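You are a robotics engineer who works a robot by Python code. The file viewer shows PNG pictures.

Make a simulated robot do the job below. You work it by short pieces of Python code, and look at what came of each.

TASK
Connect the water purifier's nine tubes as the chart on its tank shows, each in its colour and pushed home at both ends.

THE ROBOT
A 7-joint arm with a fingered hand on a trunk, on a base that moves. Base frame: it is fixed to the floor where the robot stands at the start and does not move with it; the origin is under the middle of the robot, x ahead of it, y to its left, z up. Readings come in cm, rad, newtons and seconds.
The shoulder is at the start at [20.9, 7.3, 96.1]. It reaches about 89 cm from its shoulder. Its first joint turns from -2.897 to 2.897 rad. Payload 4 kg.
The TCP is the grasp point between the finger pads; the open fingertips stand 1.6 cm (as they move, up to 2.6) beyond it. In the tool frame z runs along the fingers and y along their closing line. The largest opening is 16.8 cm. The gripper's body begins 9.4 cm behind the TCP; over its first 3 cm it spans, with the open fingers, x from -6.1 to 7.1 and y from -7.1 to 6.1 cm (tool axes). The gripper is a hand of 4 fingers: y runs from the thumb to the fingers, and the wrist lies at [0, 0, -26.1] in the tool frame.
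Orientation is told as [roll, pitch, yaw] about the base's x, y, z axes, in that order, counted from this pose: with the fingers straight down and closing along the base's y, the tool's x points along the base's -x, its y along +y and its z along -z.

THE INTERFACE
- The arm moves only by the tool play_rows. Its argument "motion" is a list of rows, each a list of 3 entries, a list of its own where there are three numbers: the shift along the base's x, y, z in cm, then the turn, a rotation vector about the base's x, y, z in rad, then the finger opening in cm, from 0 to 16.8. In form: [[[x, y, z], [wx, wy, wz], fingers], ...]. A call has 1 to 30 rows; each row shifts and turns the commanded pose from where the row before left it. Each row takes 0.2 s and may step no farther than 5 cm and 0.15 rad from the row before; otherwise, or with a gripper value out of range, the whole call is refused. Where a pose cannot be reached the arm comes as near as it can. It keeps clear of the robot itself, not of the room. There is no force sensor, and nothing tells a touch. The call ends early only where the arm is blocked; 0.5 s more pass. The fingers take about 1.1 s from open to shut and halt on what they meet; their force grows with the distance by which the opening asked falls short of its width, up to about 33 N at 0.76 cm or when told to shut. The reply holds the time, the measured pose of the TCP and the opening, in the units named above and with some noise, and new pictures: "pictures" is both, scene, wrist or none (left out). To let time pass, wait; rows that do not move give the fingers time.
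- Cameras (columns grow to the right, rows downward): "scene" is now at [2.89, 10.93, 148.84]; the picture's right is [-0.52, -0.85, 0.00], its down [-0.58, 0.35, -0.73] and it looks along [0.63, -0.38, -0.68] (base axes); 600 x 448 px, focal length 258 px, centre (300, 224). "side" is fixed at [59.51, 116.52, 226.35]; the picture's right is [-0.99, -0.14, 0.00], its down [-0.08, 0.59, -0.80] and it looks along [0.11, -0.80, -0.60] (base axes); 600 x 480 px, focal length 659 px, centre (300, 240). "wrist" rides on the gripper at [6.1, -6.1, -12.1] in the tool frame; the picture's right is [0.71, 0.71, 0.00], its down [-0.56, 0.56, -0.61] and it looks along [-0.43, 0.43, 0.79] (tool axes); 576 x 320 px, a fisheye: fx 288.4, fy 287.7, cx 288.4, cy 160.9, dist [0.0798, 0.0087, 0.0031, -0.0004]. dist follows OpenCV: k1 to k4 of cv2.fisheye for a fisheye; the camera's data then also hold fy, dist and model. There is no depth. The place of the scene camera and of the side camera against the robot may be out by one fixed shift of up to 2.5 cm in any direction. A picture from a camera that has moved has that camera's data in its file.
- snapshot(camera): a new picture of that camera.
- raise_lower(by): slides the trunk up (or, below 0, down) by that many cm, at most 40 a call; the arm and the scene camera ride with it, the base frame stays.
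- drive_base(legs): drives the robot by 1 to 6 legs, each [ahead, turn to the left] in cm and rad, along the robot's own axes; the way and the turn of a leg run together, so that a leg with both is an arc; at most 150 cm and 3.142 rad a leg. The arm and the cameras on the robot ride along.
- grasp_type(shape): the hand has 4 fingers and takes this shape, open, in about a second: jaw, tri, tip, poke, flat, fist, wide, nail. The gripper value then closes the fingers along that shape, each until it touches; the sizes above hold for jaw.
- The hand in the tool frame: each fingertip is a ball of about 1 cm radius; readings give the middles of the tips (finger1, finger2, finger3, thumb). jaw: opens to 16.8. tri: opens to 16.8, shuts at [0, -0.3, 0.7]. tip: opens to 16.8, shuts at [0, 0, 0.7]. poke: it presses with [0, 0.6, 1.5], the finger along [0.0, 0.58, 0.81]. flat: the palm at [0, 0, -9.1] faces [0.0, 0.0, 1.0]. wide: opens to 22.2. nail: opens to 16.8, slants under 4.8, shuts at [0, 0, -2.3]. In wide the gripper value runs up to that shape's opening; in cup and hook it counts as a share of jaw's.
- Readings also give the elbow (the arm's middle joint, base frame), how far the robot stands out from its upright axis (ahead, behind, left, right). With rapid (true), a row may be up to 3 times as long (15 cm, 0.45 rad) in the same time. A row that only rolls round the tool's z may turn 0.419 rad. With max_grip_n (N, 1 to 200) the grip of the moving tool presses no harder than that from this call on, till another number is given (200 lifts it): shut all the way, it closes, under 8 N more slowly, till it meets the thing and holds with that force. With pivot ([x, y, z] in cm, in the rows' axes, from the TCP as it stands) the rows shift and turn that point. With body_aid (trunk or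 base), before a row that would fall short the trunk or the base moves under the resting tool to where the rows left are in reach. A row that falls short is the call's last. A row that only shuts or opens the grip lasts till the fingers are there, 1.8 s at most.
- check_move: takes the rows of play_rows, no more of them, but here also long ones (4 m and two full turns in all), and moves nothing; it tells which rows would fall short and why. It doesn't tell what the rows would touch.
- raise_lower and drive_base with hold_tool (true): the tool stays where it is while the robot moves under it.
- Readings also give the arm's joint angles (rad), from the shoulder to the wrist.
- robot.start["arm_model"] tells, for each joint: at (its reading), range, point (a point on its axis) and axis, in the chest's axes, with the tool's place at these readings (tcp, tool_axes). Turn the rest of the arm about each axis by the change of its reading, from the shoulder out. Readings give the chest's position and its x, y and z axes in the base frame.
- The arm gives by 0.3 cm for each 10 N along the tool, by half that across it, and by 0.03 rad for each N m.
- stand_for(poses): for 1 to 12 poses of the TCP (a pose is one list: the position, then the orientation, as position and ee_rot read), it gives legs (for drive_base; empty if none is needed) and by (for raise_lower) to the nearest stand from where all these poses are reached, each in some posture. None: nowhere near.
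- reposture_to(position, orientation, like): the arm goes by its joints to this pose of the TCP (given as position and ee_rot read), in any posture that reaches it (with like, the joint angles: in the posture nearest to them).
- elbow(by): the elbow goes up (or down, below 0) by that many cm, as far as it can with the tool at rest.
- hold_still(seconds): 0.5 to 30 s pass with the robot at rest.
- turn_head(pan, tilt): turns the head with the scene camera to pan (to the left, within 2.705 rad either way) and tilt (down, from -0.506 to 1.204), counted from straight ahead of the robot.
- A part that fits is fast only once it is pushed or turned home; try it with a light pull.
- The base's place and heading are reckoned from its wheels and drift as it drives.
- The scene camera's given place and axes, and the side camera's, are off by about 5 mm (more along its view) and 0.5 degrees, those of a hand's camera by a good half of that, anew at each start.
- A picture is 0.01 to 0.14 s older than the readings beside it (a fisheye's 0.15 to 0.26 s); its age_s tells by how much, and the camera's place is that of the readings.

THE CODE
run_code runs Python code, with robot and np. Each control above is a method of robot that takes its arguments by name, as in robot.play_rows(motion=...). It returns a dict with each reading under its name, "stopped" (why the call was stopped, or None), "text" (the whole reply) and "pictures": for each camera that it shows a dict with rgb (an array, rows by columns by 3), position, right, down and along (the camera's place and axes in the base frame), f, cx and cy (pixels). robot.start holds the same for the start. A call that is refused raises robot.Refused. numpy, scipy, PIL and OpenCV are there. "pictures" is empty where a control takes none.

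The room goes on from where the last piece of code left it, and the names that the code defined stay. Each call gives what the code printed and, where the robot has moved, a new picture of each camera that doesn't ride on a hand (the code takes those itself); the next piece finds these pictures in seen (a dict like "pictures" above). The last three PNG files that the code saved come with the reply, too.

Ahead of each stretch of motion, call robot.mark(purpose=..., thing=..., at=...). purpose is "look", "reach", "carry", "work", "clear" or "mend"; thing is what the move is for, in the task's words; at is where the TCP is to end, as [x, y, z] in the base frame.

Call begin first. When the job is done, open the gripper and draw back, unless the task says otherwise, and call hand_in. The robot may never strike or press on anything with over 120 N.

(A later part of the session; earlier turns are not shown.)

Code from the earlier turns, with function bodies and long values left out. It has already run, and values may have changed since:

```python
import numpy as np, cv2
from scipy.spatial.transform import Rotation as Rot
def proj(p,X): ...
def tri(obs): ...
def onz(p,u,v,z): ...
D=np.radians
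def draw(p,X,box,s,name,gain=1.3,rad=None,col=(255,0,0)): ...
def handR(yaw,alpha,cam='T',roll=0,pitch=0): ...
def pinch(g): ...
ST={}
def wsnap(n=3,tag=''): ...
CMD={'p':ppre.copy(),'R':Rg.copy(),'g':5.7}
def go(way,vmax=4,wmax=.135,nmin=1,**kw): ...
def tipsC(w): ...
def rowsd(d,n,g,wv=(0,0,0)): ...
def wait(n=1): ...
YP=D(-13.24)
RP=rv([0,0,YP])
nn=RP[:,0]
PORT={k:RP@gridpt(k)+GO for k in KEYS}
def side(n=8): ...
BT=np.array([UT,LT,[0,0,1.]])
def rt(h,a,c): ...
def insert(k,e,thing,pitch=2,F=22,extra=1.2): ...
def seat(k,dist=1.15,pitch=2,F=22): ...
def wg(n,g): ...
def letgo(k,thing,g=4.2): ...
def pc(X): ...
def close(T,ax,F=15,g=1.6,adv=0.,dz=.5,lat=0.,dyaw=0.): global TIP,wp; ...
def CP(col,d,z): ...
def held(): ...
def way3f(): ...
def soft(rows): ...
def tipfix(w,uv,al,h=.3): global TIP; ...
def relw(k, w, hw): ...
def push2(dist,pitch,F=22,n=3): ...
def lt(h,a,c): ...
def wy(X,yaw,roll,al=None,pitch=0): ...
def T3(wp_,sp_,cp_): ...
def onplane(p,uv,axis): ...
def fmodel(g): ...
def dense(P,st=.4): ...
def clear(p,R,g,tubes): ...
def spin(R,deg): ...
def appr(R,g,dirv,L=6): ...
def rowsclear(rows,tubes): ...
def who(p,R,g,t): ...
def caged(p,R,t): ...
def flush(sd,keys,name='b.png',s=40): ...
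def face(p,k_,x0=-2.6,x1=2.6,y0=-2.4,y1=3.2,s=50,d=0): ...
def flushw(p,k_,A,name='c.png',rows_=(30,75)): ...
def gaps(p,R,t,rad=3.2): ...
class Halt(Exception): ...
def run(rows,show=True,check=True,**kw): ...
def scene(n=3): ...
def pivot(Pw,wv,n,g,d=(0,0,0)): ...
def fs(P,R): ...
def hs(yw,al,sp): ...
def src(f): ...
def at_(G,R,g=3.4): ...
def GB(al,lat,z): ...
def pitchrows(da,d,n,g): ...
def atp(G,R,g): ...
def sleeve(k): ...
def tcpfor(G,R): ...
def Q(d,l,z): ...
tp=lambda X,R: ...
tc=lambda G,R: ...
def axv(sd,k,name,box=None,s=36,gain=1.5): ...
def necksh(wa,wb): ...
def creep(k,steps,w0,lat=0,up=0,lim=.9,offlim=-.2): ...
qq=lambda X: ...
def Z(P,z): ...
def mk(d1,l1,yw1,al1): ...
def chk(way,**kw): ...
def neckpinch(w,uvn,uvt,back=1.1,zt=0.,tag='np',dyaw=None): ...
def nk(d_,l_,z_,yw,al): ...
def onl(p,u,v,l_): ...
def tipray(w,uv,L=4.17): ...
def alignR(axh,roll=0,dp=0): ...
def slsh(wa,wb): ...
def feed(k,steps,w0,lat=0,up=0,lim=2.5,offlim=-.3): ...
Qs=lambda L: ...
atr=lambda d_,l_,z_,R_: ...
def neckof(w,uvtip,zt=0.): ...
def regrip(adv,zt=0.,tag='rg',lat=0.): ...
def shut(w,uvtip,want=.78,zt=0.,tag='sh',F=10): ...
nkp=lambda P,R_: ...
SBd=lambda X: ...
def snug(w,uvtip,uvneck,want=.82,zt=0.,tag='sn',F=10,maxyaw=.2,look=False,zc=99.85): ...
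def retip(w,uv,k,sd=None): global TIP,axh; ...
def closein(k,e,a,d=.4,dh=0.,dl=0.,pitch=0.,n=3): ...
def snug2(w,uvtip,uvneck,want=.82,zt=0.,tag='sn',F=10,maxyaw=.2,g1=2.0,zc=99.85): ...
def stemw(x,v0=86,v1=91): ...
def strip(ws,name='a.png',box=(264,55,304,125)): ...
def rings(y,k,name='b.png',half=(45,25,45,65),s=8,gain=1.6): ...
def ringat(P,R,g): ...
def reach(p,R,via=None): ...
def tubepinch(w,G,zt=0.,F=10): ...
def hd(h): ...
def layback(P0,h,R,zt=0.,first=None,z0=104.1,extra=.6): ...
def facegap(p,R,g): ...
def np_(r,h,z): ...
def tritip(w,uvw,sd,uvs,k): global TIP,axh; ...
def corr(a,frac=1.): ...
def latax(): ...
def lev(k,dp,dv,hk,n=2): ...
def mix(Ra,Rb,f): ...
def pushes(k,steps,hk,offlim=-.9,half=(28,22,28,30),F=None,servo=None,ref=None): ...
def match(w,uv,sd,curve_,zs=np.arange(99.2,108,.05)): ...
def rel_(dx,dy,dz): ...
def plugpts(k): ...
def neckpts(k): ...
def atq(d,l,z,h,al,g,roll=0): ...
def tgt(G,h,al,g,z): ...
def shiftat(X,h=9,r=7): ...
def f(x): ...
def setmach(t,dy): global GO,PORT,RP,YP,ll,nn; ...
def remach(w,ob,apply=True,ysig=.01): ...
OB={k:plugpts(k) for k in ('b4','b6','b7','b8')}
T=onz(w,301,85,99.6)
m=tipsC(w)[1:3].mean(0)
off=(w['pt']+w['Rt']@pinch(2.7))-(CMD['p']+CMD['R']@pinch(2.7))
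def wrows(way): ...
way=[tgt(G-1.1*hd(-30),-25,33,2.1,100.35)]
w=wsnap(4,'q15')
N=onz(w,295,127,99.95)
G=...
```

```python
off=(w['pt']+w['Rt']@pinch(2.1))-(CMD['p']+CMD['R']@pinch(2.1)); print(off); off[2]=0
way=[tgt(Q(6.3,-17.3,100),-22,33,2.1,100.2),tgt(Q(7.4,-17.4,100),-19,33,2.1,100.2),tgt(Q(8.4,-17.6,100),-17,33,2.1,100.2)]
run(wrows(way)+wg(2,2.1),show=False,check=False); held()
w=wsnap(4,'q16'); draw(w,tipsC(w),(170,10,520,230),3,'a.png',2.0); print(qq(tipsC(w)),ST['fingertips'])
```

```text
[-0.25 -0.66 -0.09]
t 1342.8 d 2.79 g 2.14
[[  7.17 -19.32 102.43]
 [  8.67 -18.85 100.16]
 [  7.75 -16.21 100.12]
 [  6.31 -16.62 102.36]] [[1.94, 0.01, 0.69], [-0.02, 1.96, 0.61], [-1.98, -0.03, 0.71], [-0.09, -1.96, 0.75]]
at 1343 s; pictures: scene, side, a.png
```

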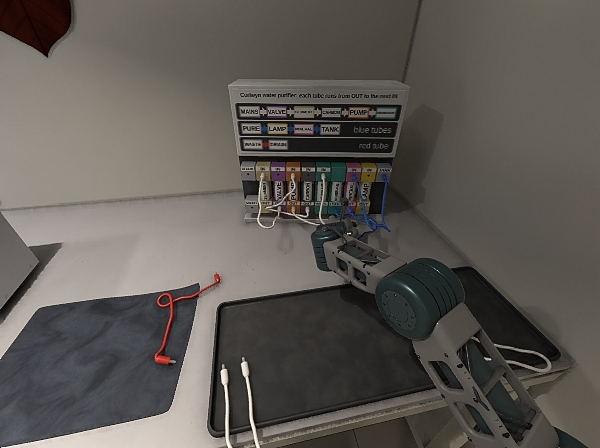

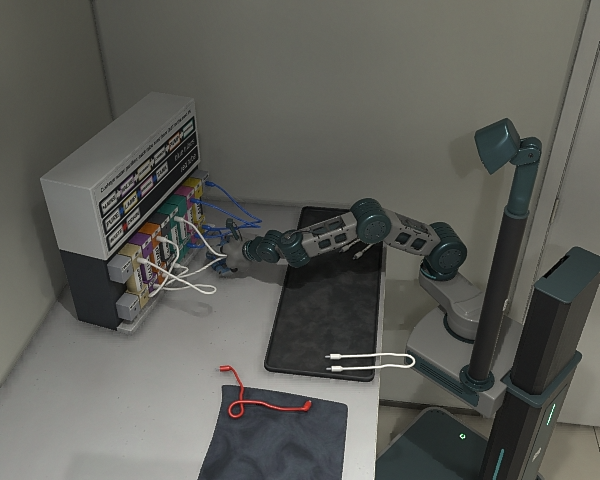

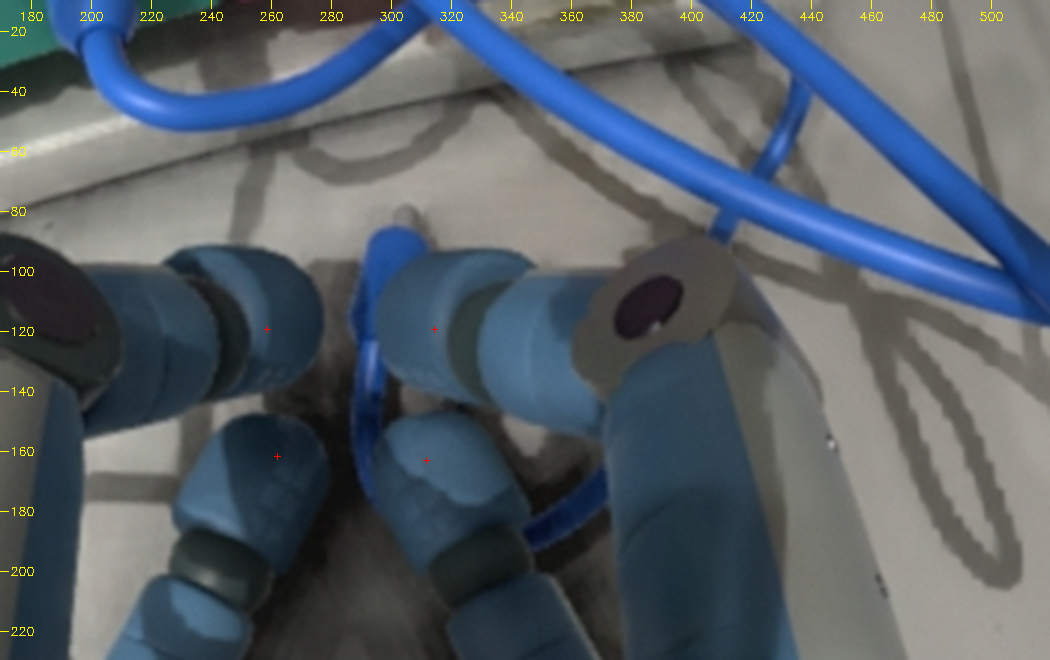

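```python
def plug3(w,uvt,uvn,zt=99.42):
    T=onz(w,*uvt,zt); zs=np.arange(99.5,103,.05); Ns=np.array([onz(w,*uvn,z) for z in zs]); L=np.linalg.norm(Ns-T,axis=1); i=np.argmin(np.abs(L-4.1)+.001*zs); N=Ns[i]; a=RP.T@(T-N)
    print('tip',qq(T),'neck',qq(N),'L',L[i].round(2),L[0].round(2),'head',np.degrees(np.arctan2(a[1],a[0])).round(1),'pitch',np.degrees(np.arcsin(a[2]/L[i])).round(1)); return T,N
T,N=plug3(w,(305,80),(294,123))
off=(w['pt']+w['Rt']@pinch(2.1))-(CMD['p']+CMD['R']@pinch(2.1)); print(off); off[2]=0
way=[tgt(Q(8.0,-17.95,100),-18,33,2.1,100.22),tgt(Q(7.4,-18.15,100),-20,33,2.1,100.22)]
run(wrows(way)+wg(2,2.1),show=False,check=False); held()
w=wsnap(4,'q17'); draw(w,tipsC(w),(190,10,400,220),4,'a.png',2.0); print(qq(tipsC(w)),ST['fingertips'])
```

```text
tip [[  2.77 -20.46  99.42]] neck [[  6.2  -18.58 100.6 ]] L 4.09 3.37 head -28.8 pitch -16.8
[-0.02 -0.67 -0.08]
t 1343.9 d 2.9 g 2.12
[[  6.72 -19.76 102.69]
 [  8.28 -19.31 100.33]
 [  7.18 -16.63 100.37]
 [  5.74 -17.1  102.61]] [[1.94, 0.01, 0.69], [-0.01, 2.1, 0.64], [-1.98, -0.03, 0.71], [-0.09, -1.96, 0.75]]
at 1344 s; pictures: scene, side, a.png
```

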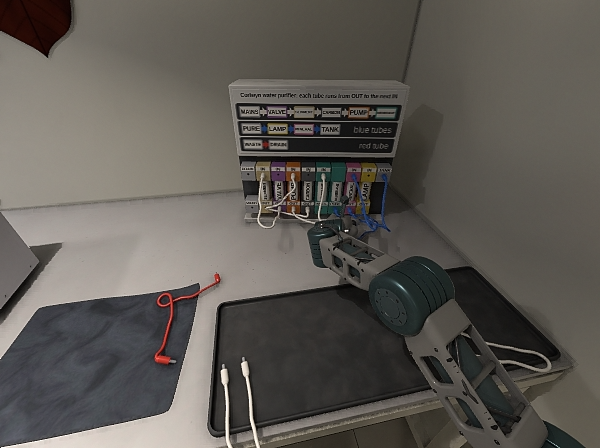

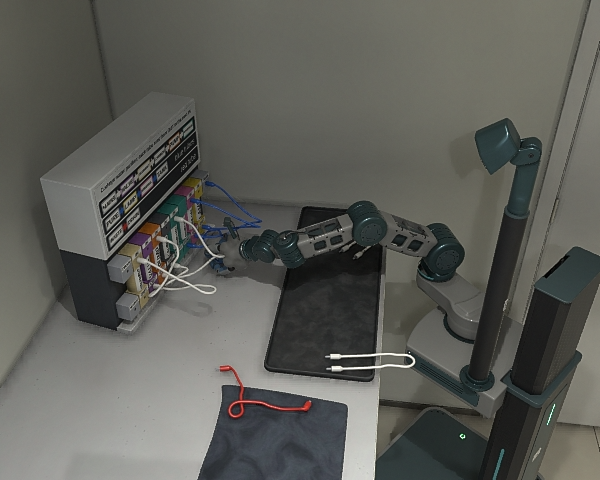

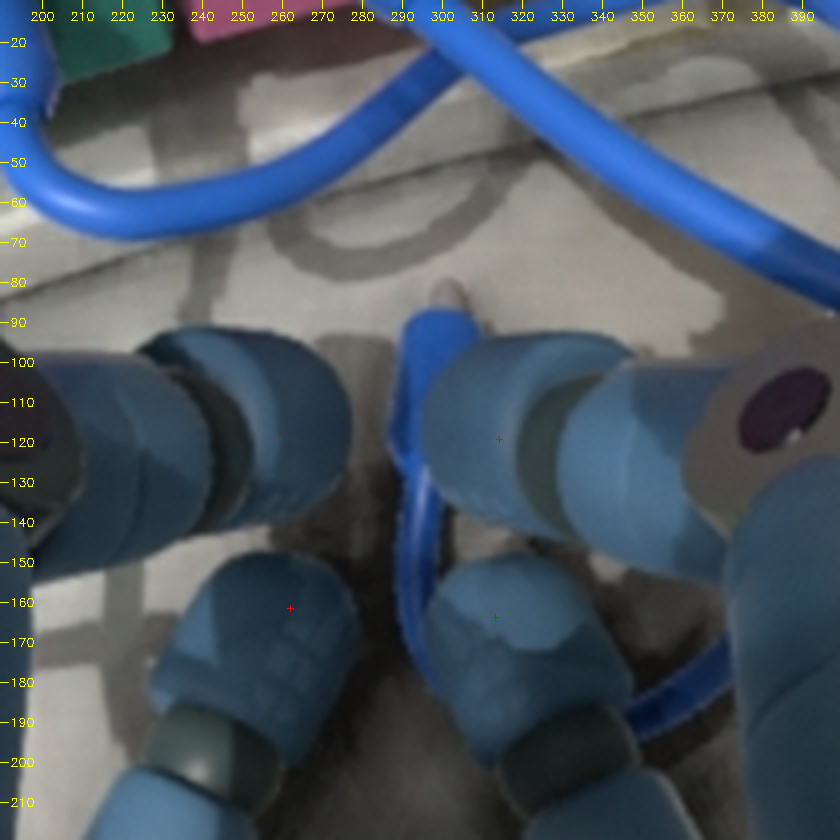

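```python
T,N=plug3(w,(301,81),(295,127))
off=(w['pt']+w['Rt']@pinch(2.1))-(CMD['p']+CMD['R']@pinch(2.1)); print(off); off[2]=0
way=[tgt(Q(7.5,-18.75,100),-20,34,2.1,100.2),tgt(Q(6.6,-19.2,100),-20,35,2.1,100.2)]
print(clear(*way[-1],OB))
run(wrows(way)+wg(1,2.1),show=False,check=False); held()
w=wsnap(4,'q18'); draw(w,tipsC(w),(190,10,400,220),4,'a.png',2.0); print(qq(tipsC(w)),ST['fingertips'])
```

```text
tip [[  2.25 -20.89  99.42]] neck [[  5.8  -19.12 100.4 ]] L 4.09 3.54 head -26.5 pitch -13.9
[-0.25 -0.43  0.16]
{'b4': 9.4, 'b6': 1.7, 'b7': 3.0, 'b8': 5.2, 'nb4': 8.8, 'nb7': 2.1, 'nb8': 3.9, 'tab': 0.1, 'face': 3.5}
t 1345.0 d 2.9 g 2.12
[[  5.74 -21.17 102.47]
 [  7.36 -20.69 100.16]
 [  6.26 -18.01 100.21]
 [  4.75 -18.52 102.4 ]] [[1.94, 0.01, 0.69], [-0.01, 2.1, 0.64], [-1.98, -0.03, 0.71], [-0.09, -1.96, 0.75]]
at 1345 s; pictures: scene, side, a.png
```

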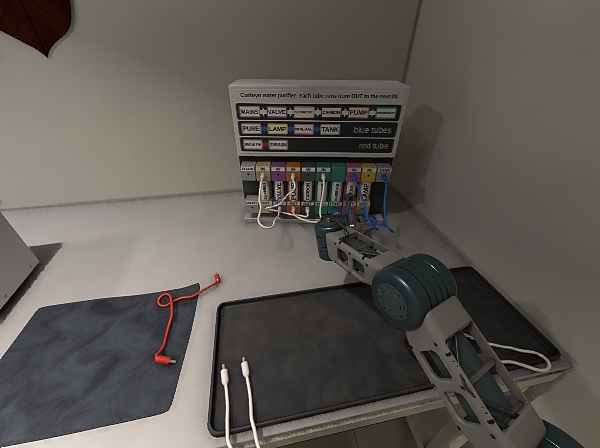

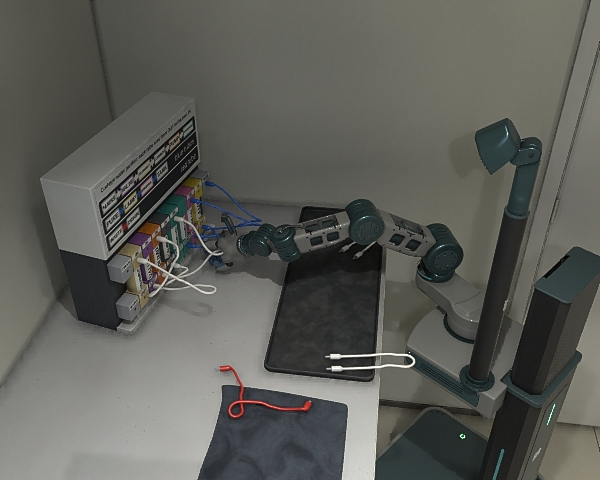

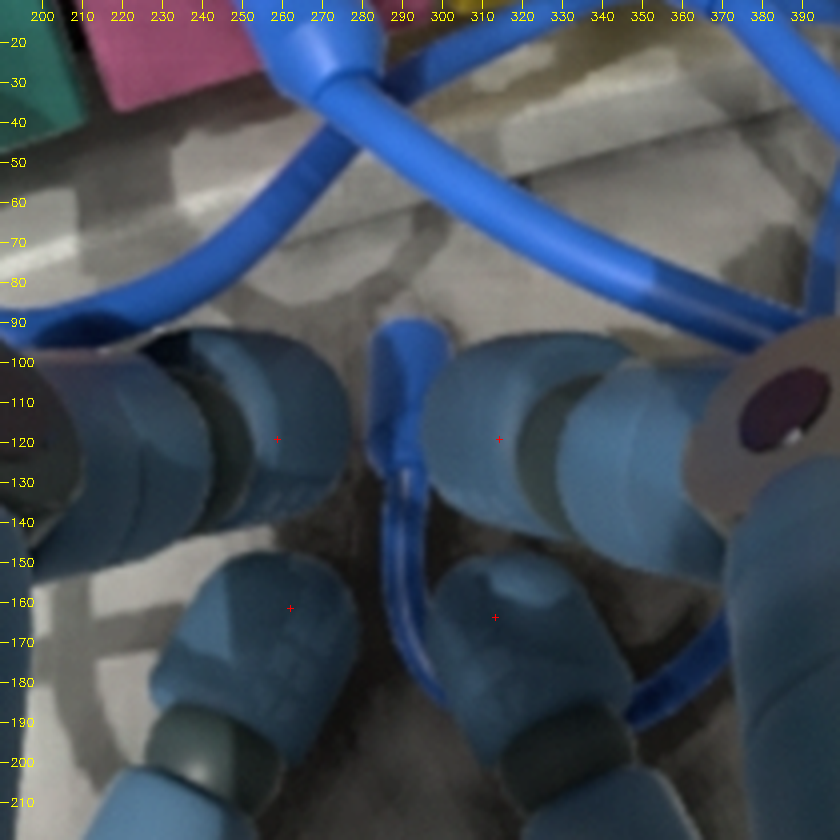

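```python
T,N=plug3(w,(292,84),(291,127))
off=(w['pt']+w['Rt']@pinch(2.1))-(CMD['p']+CMD['R']@pinch(2.1)); print(off); off[2]=0
way=[tgt(Q(6.2,-19.9,100),-18,34,2.1,100.2),tgt(Q(5.3,-20.5,100),-15,33,2.1,100.2)]
print(clear(*way[-1],OB)); 
for h in (-8,-15): print(clear(*atq(4.5,-20.8,100.2,h,33,2.1),2.1,OB))
run(wrows(way)+wg(1,2.1),show=False,check=False); held()
w=wsnap(4,'q19'); draw(w,tipsC(w),(160,10,400,220),4,'a.png',2.0); print(qq(tipsC(w)),ST['fingertips'])
```

```text
tip [[  1.6  -21.53  99.42]] neck [[  5.14 -20.14 101.  ]] L 4.12 3.14 head -21.3 pitch -22.6
[-0.42 -0.53  0.02]
{'b4': 10.2, 'b6': 1.3, 'b7': 1.8, 'b8': 3.4, 'nb4': 9.7, 'nb7': 1.5, 'nb8': 2.0, 'tab': 0.1, 'face': 2.2}
{'b4': 11.1, 'b6': 1.8, 'b7': 1.1, 'b8': 2.3, 'nb4': 10.7, 'nb7': 0.7, 'nb8': 0.8, 'tab': 0.1, 'face': 1.8}
{'b4': 10.9, 'b6': 1.4, 'b7': 0.9, 'b8': 2.5, 'nb4': 10.6, 'nb7': 0.7, 'nb8': 1.1, 'tab': 0.1, 'face': 1.7}
t 1346.1 d 2.72 g 2.11
[[  4.4  -21.99 102.67]
 [  5.82 -21.53 100.33]
 [  5.05 -18.93 100.18]
 [  3.65 -19.35 102.56]] [[2.01, -0.07, 0.55], [-0.01, 1.84, 0.57], [-1.98, -0.03, 0.71], [0.03, -1.96, 0.64]]
at 1346 s; pictures: scene, side, a.png
```

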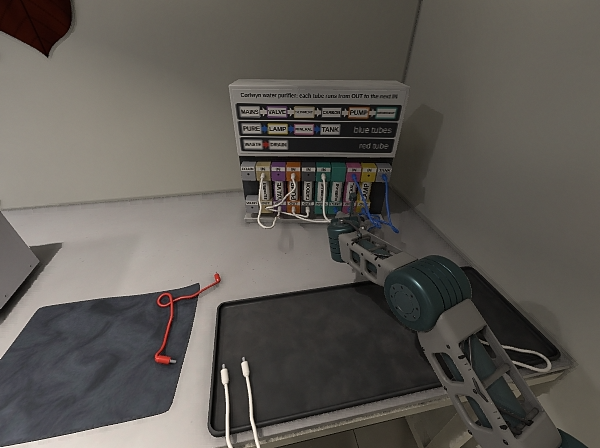

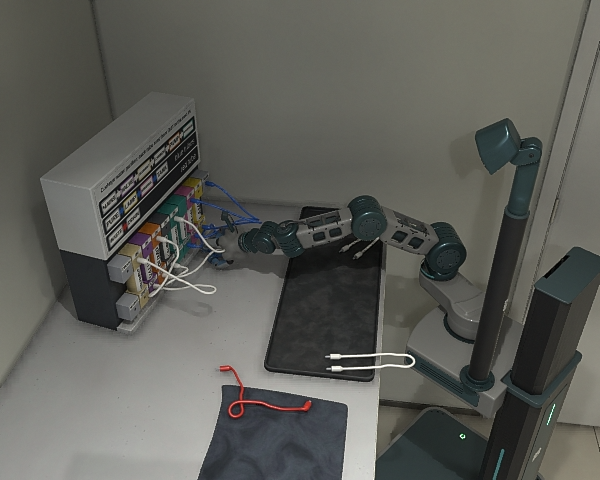

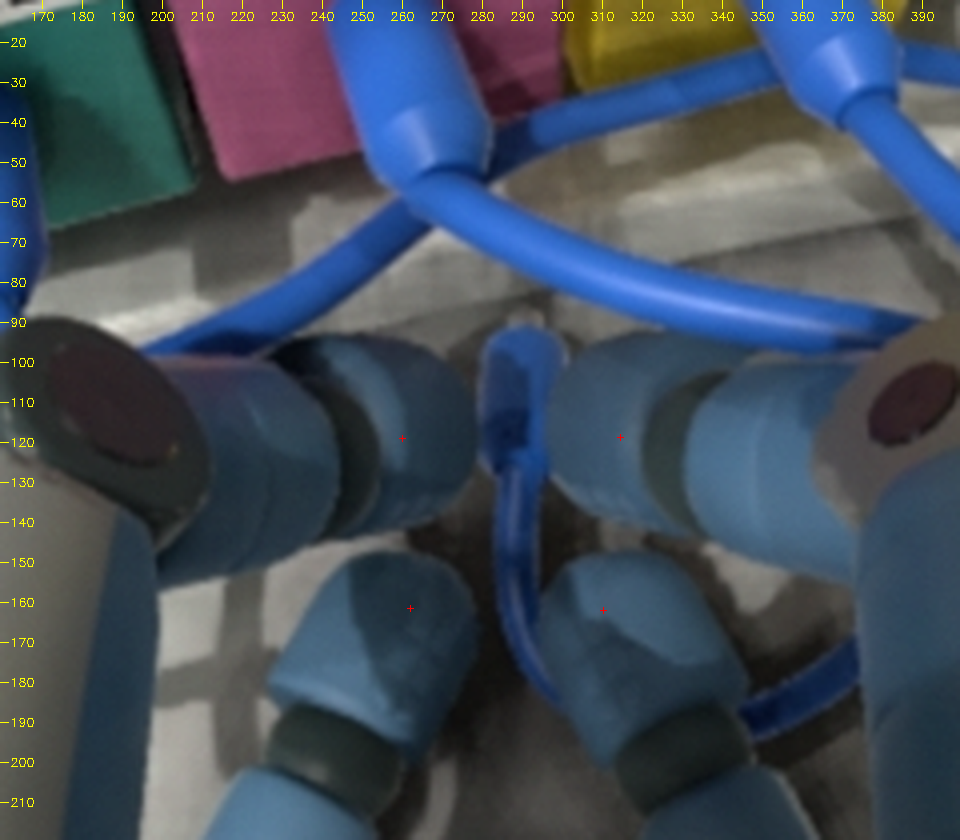

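```python
T,N=plug3(w,(291,88),(289,127)); C=tipsC(w).mean(0); print('neck in hand',(BT@(w['Rt'].T@(N-C))).round(2))
d=.35*hd(-15)
run(rowsd(d,1,2.1)+rowsd([0,0,-.05],1,1.2)+rowsd([0,0,-.05],1,.5)+wg(3,.5),max_grip_n=10,show=False,check=False); held()
w=wsnap(4,'q20'); draw(w,tipsC(w),(200,30,380,210),5,'a.png',2.0); print(qq(tipsC(w)),ST['fingertips'])
```

```text
tip [[  0.24 -21.93  99.42]] neck [[  3.8  -20.83 101.15]] L 4.11 2.92 head -17.2 pitch -24.9
neck in hand [ 0.3  -0.13  0.99]
t 1348.2 d 1.77 g 1.87
[[  4.47 -21.61 102.  ]
 [  5.11 -21.55 100.61]
 [  4.66 -19.84 100.49]
 [  3.91 -20.2  102.04]] [[0.96, 0.05, 0.21], [-0.02, 1.19, 0.44], [-1.35, 0.02, 0.49], [-0.01, -1.11, 0.33]]
at 1348 s; pictures: scene, side, a.png
```

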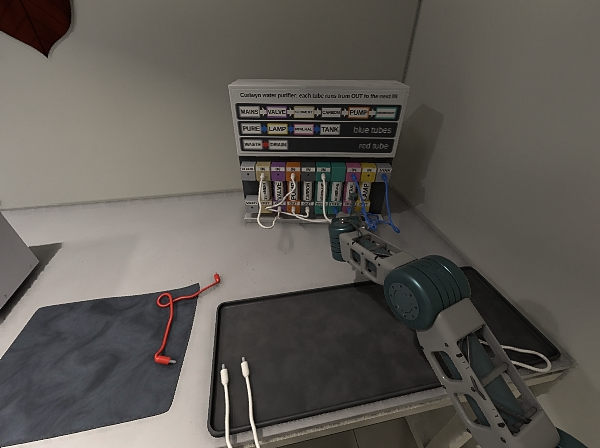

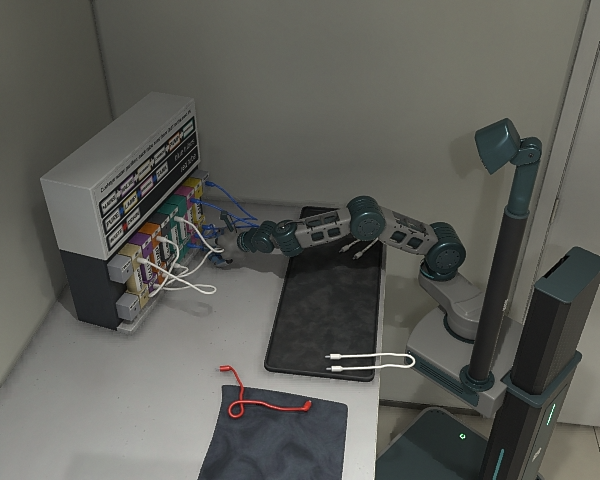

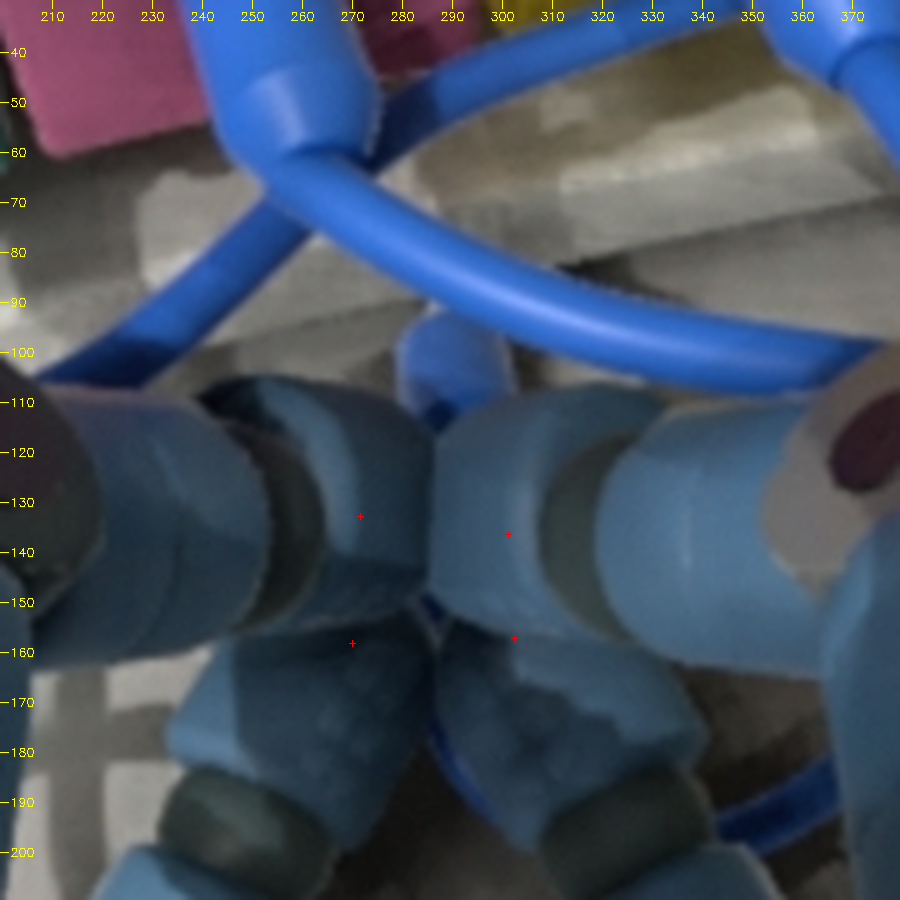

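```python
robot.mark(purpose='carry',thing='blue tube, second plug',at=[float(x) for x in PORT['t8']-6*nn])
d=-3.2*hd(-15)+[0,0,1.6]
run(rowsd(d*.3,1,.5)+rowsd(d*.7,2,.5)+wait(2),show=False,check=False); held()
w=wsnap(4,'q21'); draw(w,tipsC(w),(200,30,380,210),5,'a.png',2.0); print(qq(tipsC(w)),ST['fingertips'])
sd=side(8); u=np.round(proj(sd,tipsC(w).mean(0))).astype(int); draw(sd,tipsC(w),(u[0]-25,u[1]-25,u[0]+25,u[1]+20),16,'b.png',1.6)
```

```text
t 1349.7 d 1.93 g 0.84
[[  6.86 -20.99 103.63]
 [  7.94 -20.66 102.12]
 [  7.45 -18.8  102.04]
 [  6.48 -19.19 103.6 ]] [[1.37, -0.02, 0.69], [0.01, 1.28, 0.57], [-1.4, -0.04, 0.6], [0.01, -1.27, 0.62]]
at 1350 s; pictures: scene, side, a.png, b.png
```

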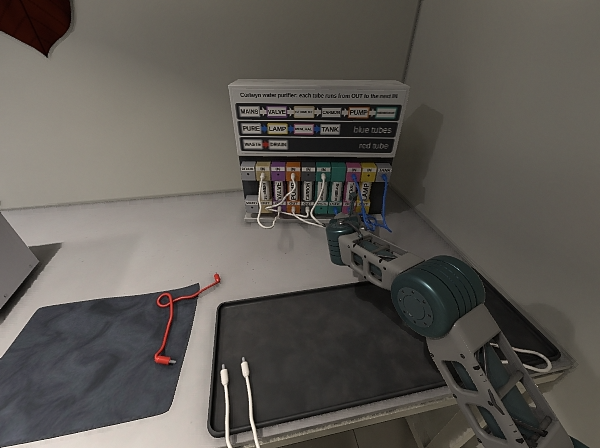

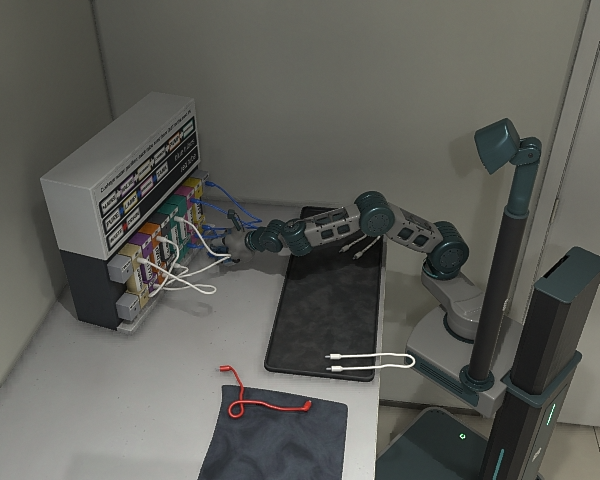

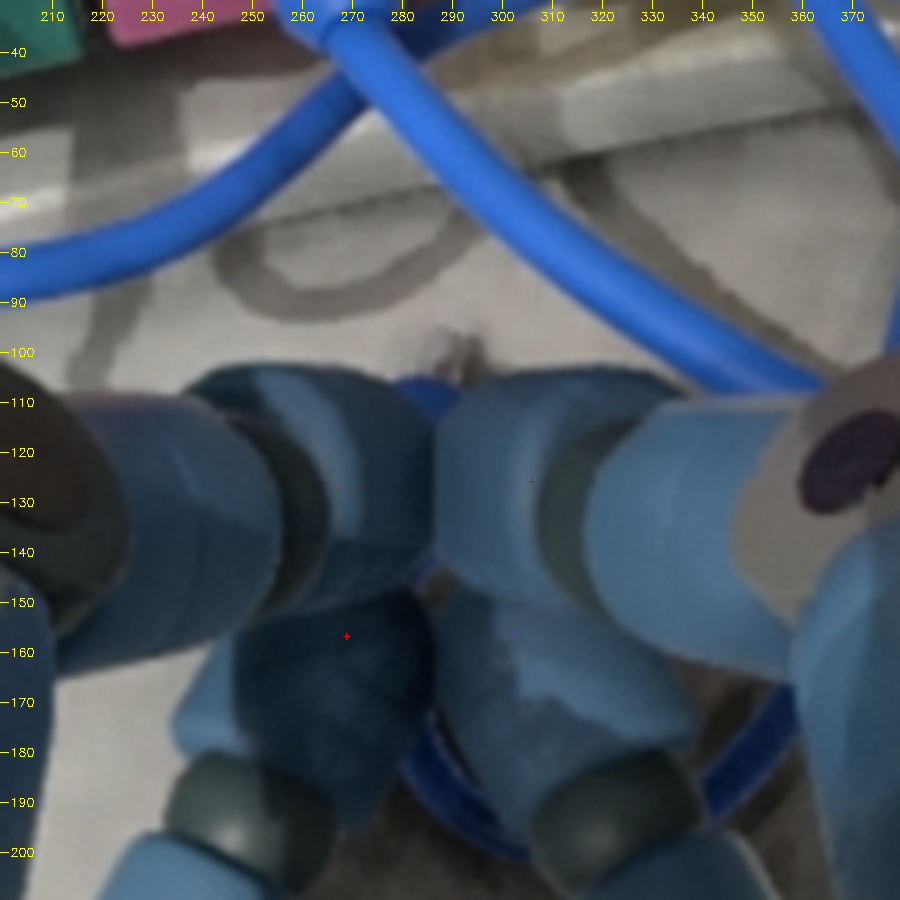

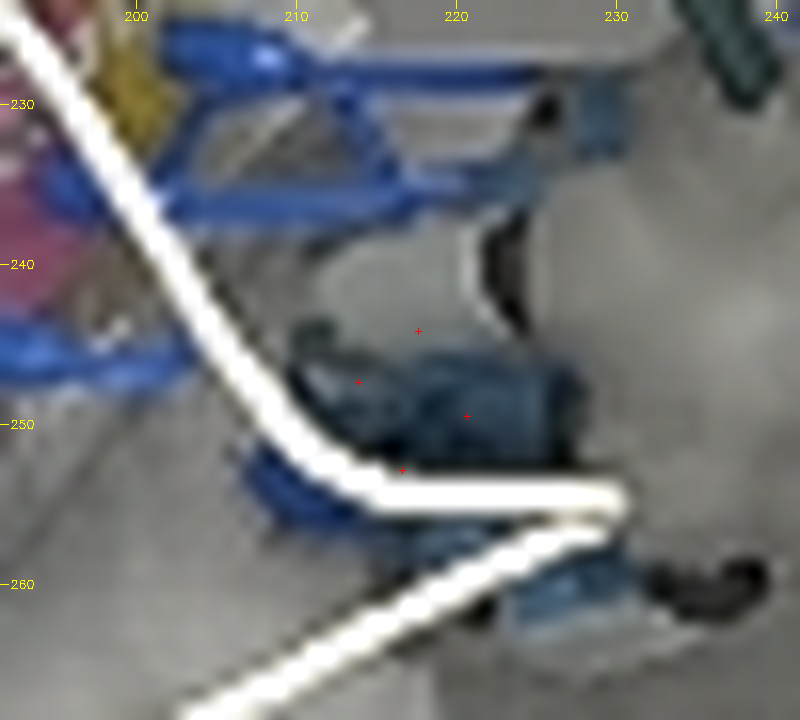

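```python
C=tipsC(w).mean(0); z=w['Rt'][:,2]; print([proj(w,C+s*z).round(1) for s in (3,4,4.7,5.5)],qq(onz(w,286,97,99.45)),qq(C))
Cc=CMD['p']+CMD['R']@np.array([0,0,.65]); print(qq(Cc))
def atc(C,R): return np.array(C)-R@np.array([0,0,.65])
def hR(h,al,ro=0): return handR(YP+D(h),D(al),roll=D(ro))
way=[(atc(Q(8.5,-18.3,103.8),hR(-13,30)),hR(-13,30),.5),(atc(Q(10,-17,105.5),hR(-10,24)),hR(-10,24),.5)]
go(way,vmax=1.5,wmax=.06,show=False); run(wait(2),show=False); held()
w=wsnap(4,'q22'); draw(w,tipsC(w),(200,30,380,210),5,'a.png',2.0); print(qq(tipsC(w)),ST['fingertips'])
sd=side(8); u=np.round(proj(sd,tipsC(w).mean(0))).astype(int); draw(sd,tipsC(w),(u[0]-25,u[1]-25,u[0]+25,u[1]+20),16,'b.png',1.6)
```

```text
[array([287.2, 114.9]), array([287.2, 107.5]), array([287.3, 102.7]), array([287.3,  97.5])] [[  2.44 -21.1   99.45]] [[  7.18 -19.91 102.85]]
[[  7.07 -19.33 102.88]]
t 1352.1 d 1.49 g 0.8
[[ 10.19 -18.27 106.05]
 [ 10.69 -18.24 104.68]
 [ 10.55 -16.76 104.81]
 [  9.94 -16.82 106.12]] [[1.0, 0.04, 0.51], [0.02, 1.11, 0.62], [-0.98, 0.02, 0.46], [0.01, -1.04, 0.48]]
at 1352 s; pictures: scene, side, a.png, b.png
```

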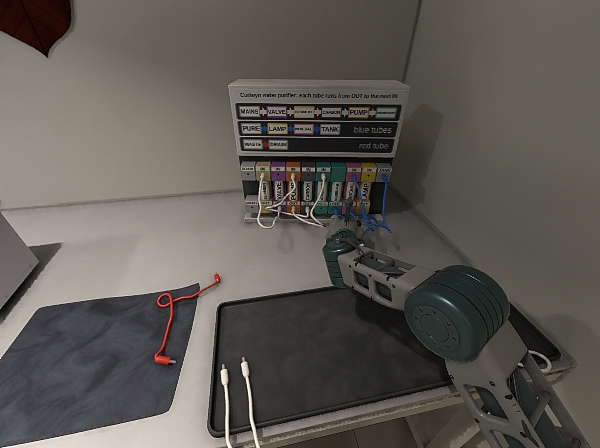

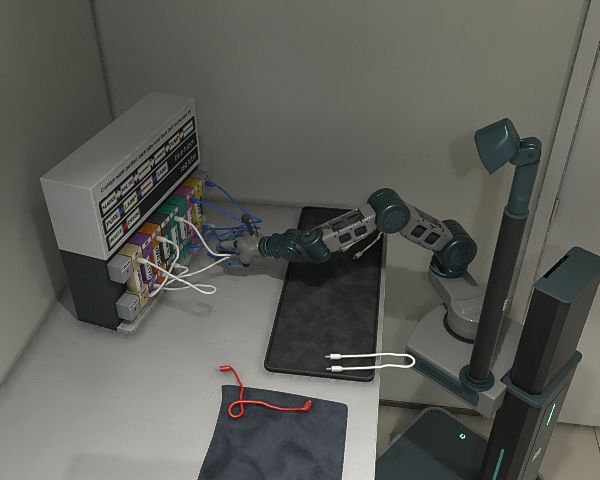

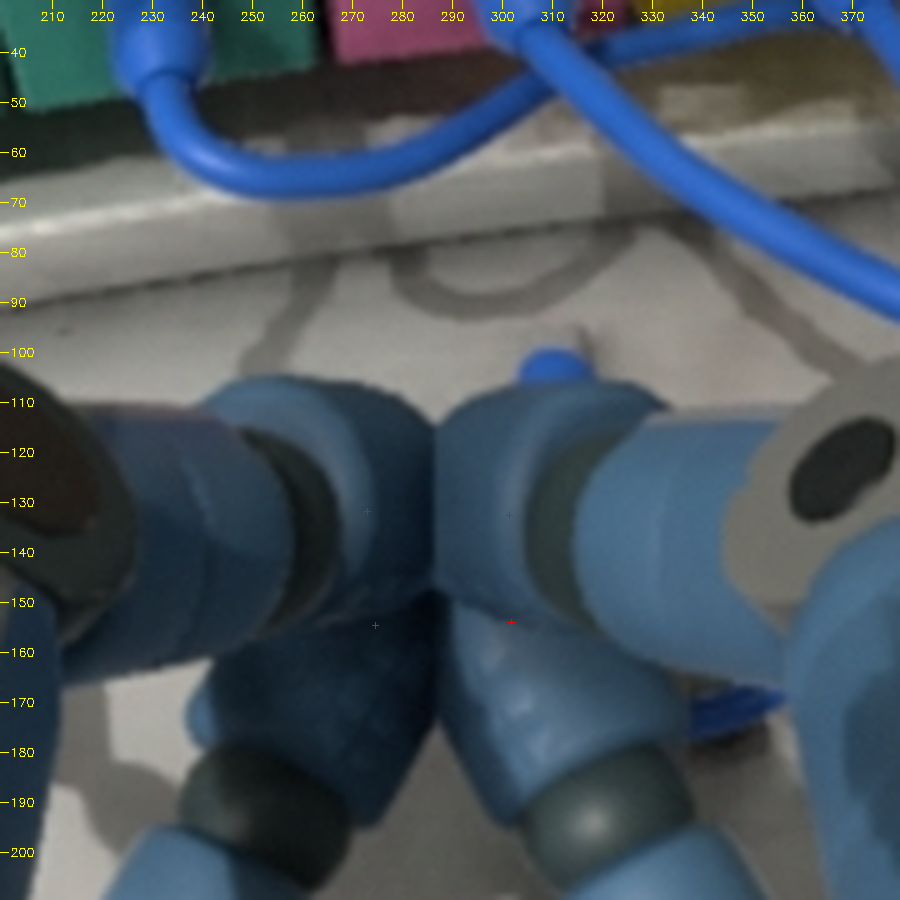

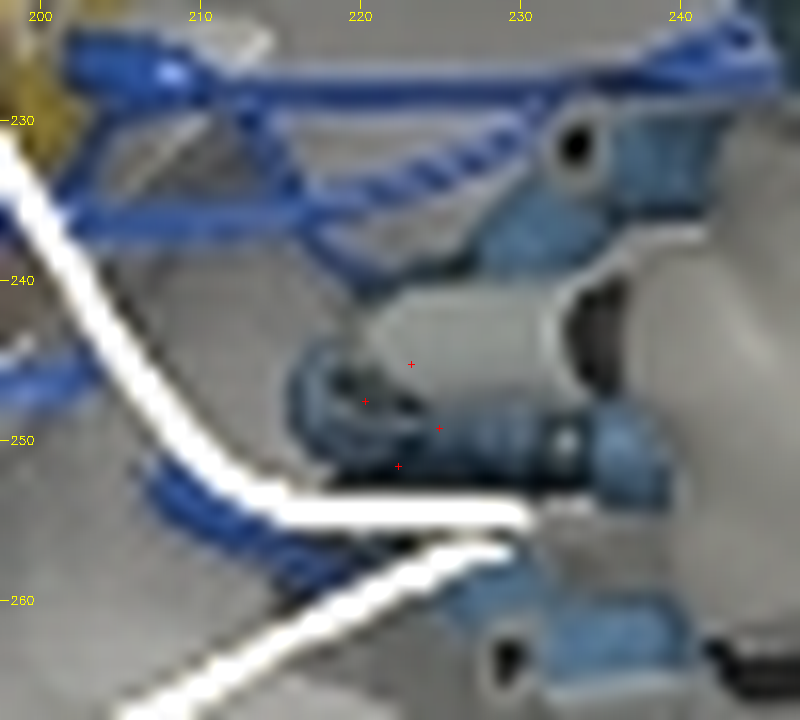

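```python
T=onz(w,313,94,99.6); print(qq(T)); X,r_=tri([(w,311,103),(sd,207.5,252.5)]); print(qq(X),r_)
robot.mark(purpose='mend',thing='blue tube, second plug',at=[float(x) for x in Q(7,-19,102)])
off=np.array([-.3,-.5,0])
way=[tgt(Q(9.0,-17.7,100),-16,31,2.0,103.4),tgt(Q(7.8,-18.4,100),-22,38,2.9,101.9)]
run(wrows(way)+wg(2,2.9),show=False,check=False); held()
w=wsnap(4,'q23'); draw(w,tipsC(w),(200,30,420,230),4,'a.png',2.0); print(qq(tipsC(w)),ST['fingertips'])
sd=side(8); u=np.round(proj(sd,tipsC(w).mean(0))).astype(int); draw(sd,tipsC(w),(u[0]-25,u[1]-25,u[0]+25,u[1]+20),16,'b.png',1.6)
```

```text
[[  2.29 -21.14  99.6 ]]
[[  3.21 -20.76  99.62]] [0.04, 0.04]
Traceback (most recent call last):
  File "code658", line 5, in <module>
    run(wrows(way)+wg(2,2.9),show=False,check=False); held()
    ~~~^^^^^^^^^^^^^^^^^^^^^^^^^^^^^^^^^^^^^^^^^^^^^
  File "code225", line 6, in run
    r=play(rows,show,**kw)
  File "code14", line 5, in play
    r=upd(robot.play_rows(motion=rows[i:i+30],**kw),show)
          ~~~~~~~~~~~~~~~^^^^^^^^^^^^^^^^^^^^^^^^^^
Refused: row 1 steps farther than a row can; nothing moved
at 1352 s; pictures: scene, side
```

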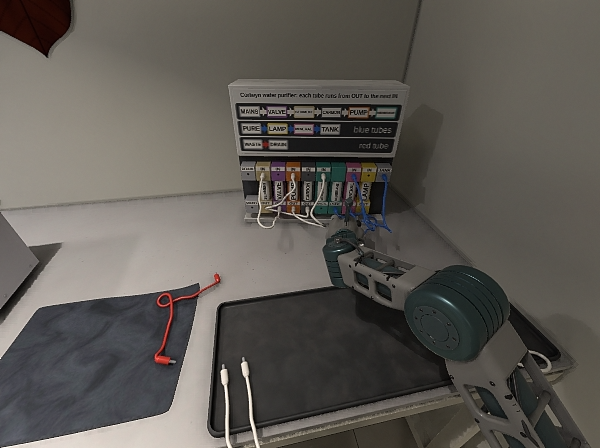

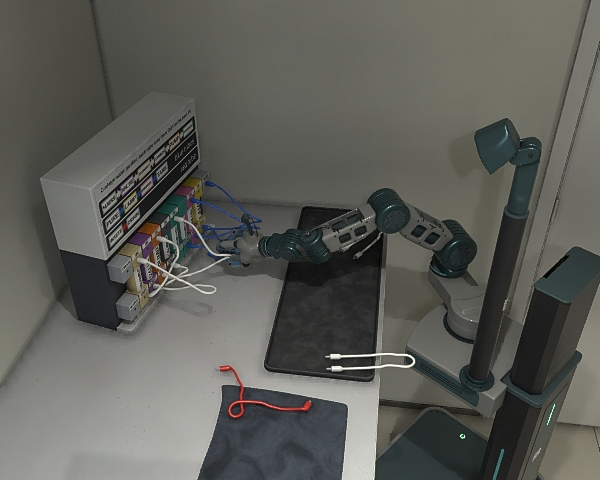

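```python
robot.mark(purpose='mend',thing='blue tube, second plug',at=[float(x) for x in Q(7,-19,102)])
off=np.array([-.3,-.5,0])
way=[tgt(Q(9.0,-17.7,100),-16,31,2.9,103.4),tgt(Q(7.8,-18.4,100),-22,38,2.9,101.9)]
go(way,vmax=2,wmax=.09,show=False); run(wg(2,2.9),show=False,check=False); held()
w=wsnap(4,'q23'); draw(w,tipsC(w),(200,30,420,230),4,'a.png',2.0); print(qq(tipsC(w)),ST['fingertips'])
sd=side(8); u=np.round(proj(sd,tipsC(w).mean(0))).astype(int); draw(sd,tipsC(w),(u[0]-25,u[1]-25,u[0]+25,u[1]+20),16,'b.png',1.6)
```

```text
t 1354.1 d 3.34 g 2.91
[[  6.49 -20.72 104.45]
 [  8.48 -19.86 101.76]
 [  7.14 -16.8  101.84]
 [  5.24 -17.57 104.45]] [[2.41, 0.01, 0.71], [-0.07, 2.42, 0.67], [-2.35, -0.02, 0.7], [-0.01, -2.37, 0.71]]
at 1354 s; pictures: scene, side, a.png, b.png
```

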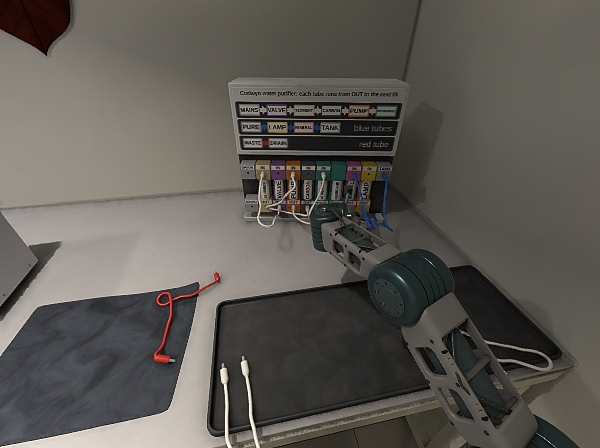

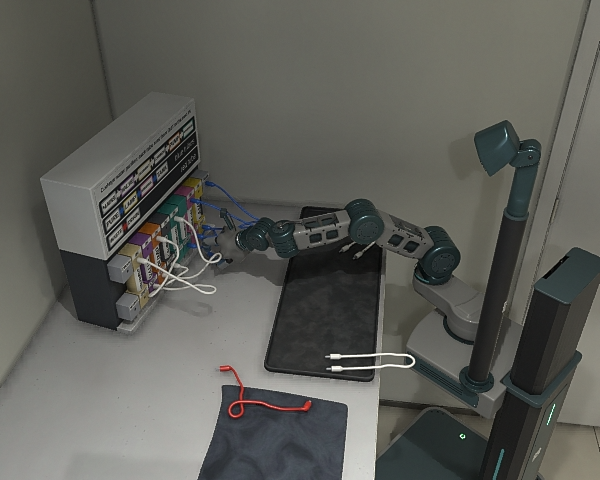

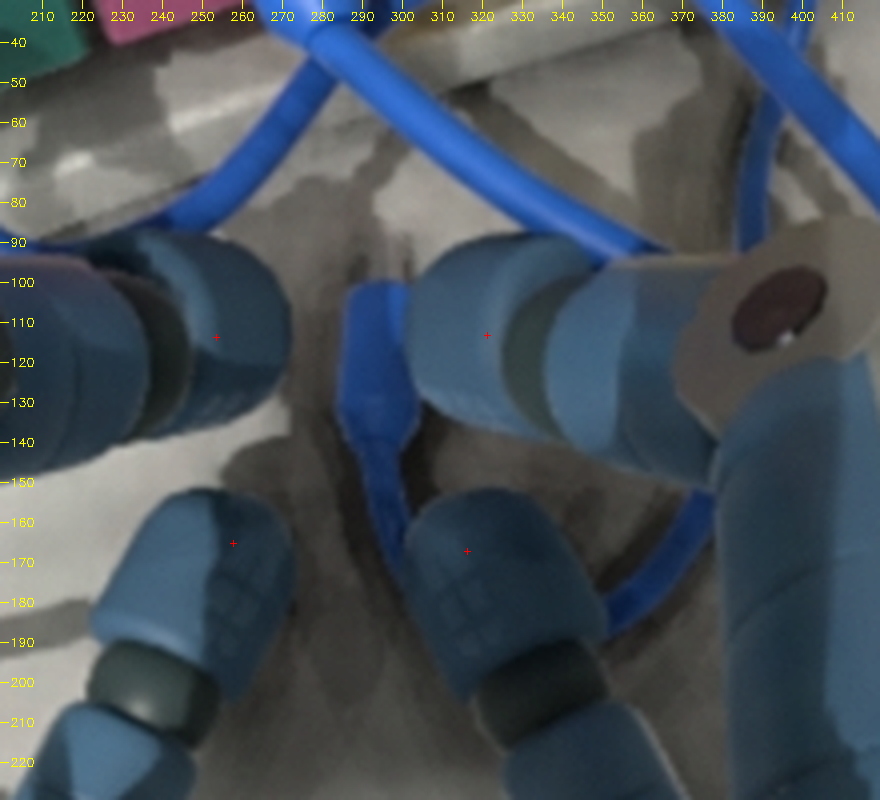

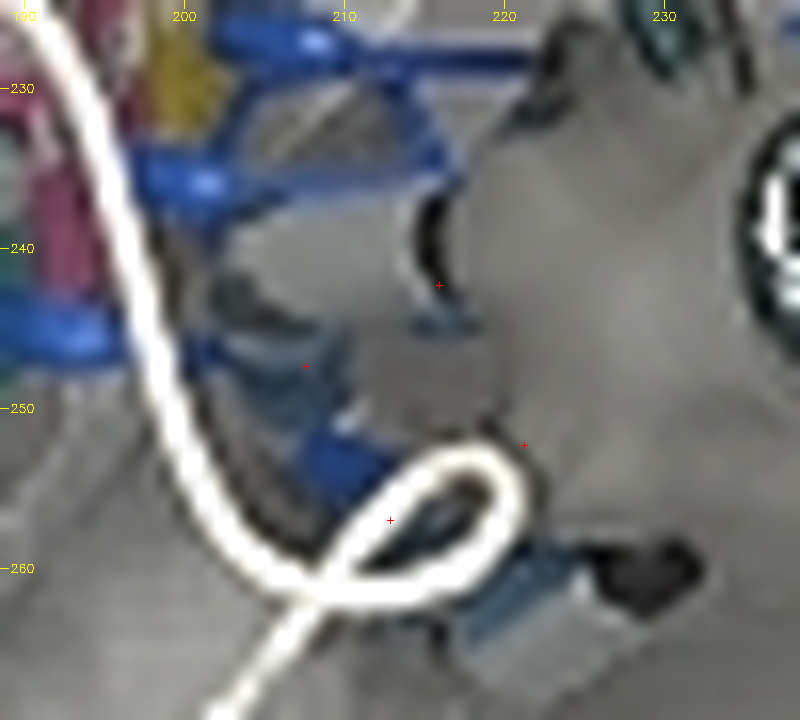

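```python
T,N=plug3(w,(294,88),(294,142),zt=99.65)
N=onz(w,294,142,99.75); a=hd(-23)
off=(w['pt']+w['Rt']@pinch(2.9))-(CMD['p']+CMD['R']@pinch(2.9)); print(off,qq(N)); off[2]=0
G=N-.55*a
robot.mark(purpose='reach',thing='blue tube, second plug',at=[float(x) for x in Z(N,101.3)])
way=[tgt(G,-22,41,2.4,100.9),tgt(G,-22,42,2.4,100.12)]
print(clear(*way[-1],OB))
run(wrows(way)+wg(2,2.4),show=False,check=False); held()
w=wsnap(4,'q24'); draw(w,tipsC(w),(220,50,380,220),5,'a.png',2.0); print(qq(tipsC(w)),ST['fingertips'])
```

```text
tip [[  2.27 -21.06  99.65]] neck [[  6.06 -19.5   99.9 ]] L 4.1 3.97 head -22.3 pitch -3.5
[-0.27 -0.46 -0.08] [[  6.01 -19.52  99.75]]
{'b4': 9.4, 'b6': 0.9, 'b7': 2.5, 'b8': 4.5, 'nb4': 9.0, 'nb7': 1.8, 'nb8': 3.1, 'tab': -0.0, 'face': 2.9}
t 1355.4 d 2.11 g 2.36
[[  5.66 -21.15 102.13]
 [  7.01 -20.5  100.45]
 [  6.2  -18.54 100.48]
 [  4.67 -18.93 102.22]] [[1.62, 0.03, 0.43], [-0.04, 1.54, 0.44], [-1.51, 0.02, 0.44], [0.0, -1.78, 0.43]]
at 1356 s; pictures: scene, side, a.png
```

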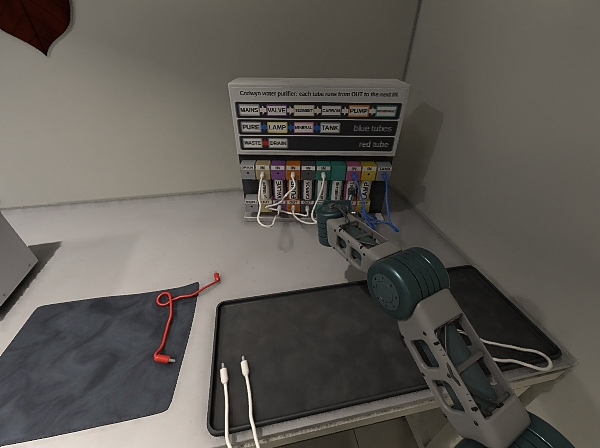

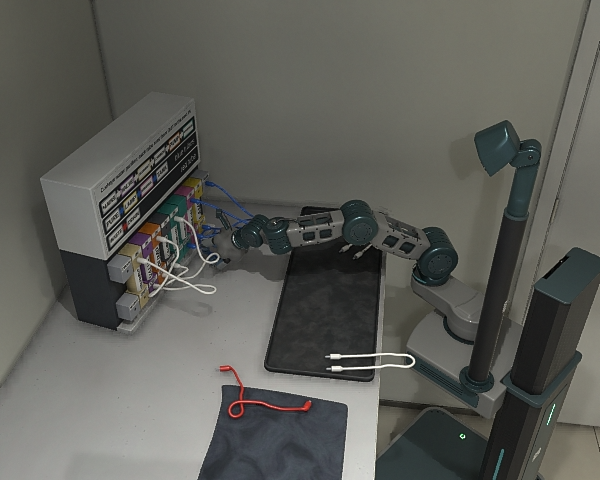

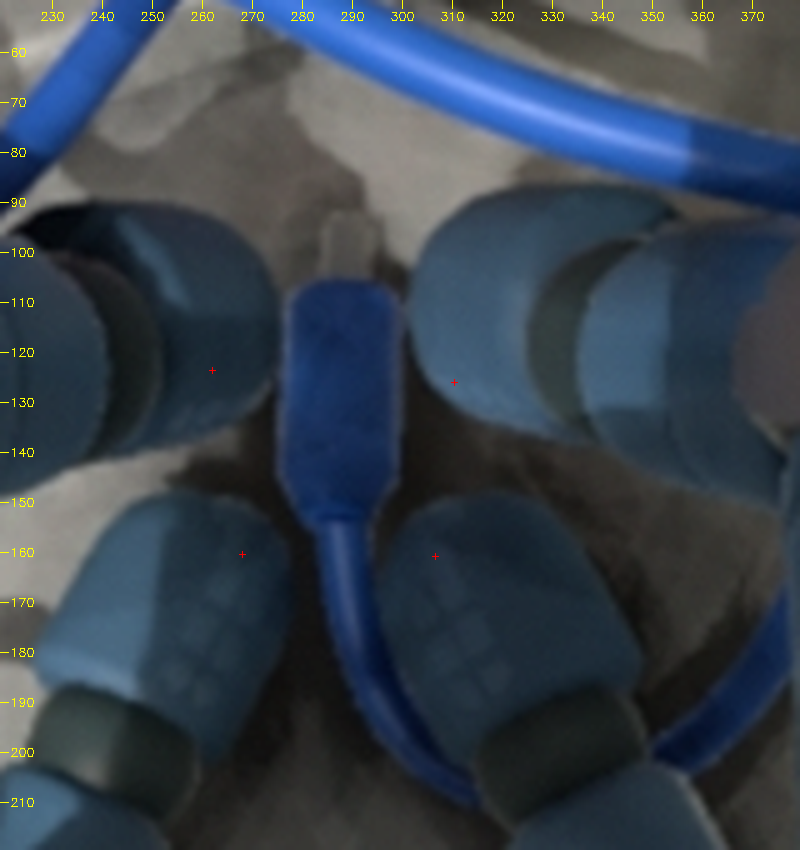

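```python
R=CMD['R']; P=CMD['p']+R@pinch(2.4); p2=at_(Z(P,99.8),R,.5); d=p2-CMD['p']; print(d)
run(rowsd(d*.6,1,1.3)+rowsd(d*.4,1,.5)+wg(4,.5),max_grip_n=12,show=False,check=False); held()
w=wsnap(4,'q25'); draw(w,tipsC(w),(220,50,380,220),5,'a.png',2.0); print(qq(tipsC(w)),ST['fingertips'])
```

```text
[-0.37  0.26 -0.82]
t 1357.4 d 1.8 g 0.71
[[  5.97 -20.63 101.58]
 [  7.05 -20.23 100.23]
 [  6.3  -18.6  100.18]
 [  5.43 -19.14 101.4 ]] [[1.19, -0.02, 0.55], [-0.04, 1.26, 0.6], [-1.29, -0.03, 0.69], [-0.05, -1.02, 0.63]]
at 1357 s; pictures: scene, side, a.png
```

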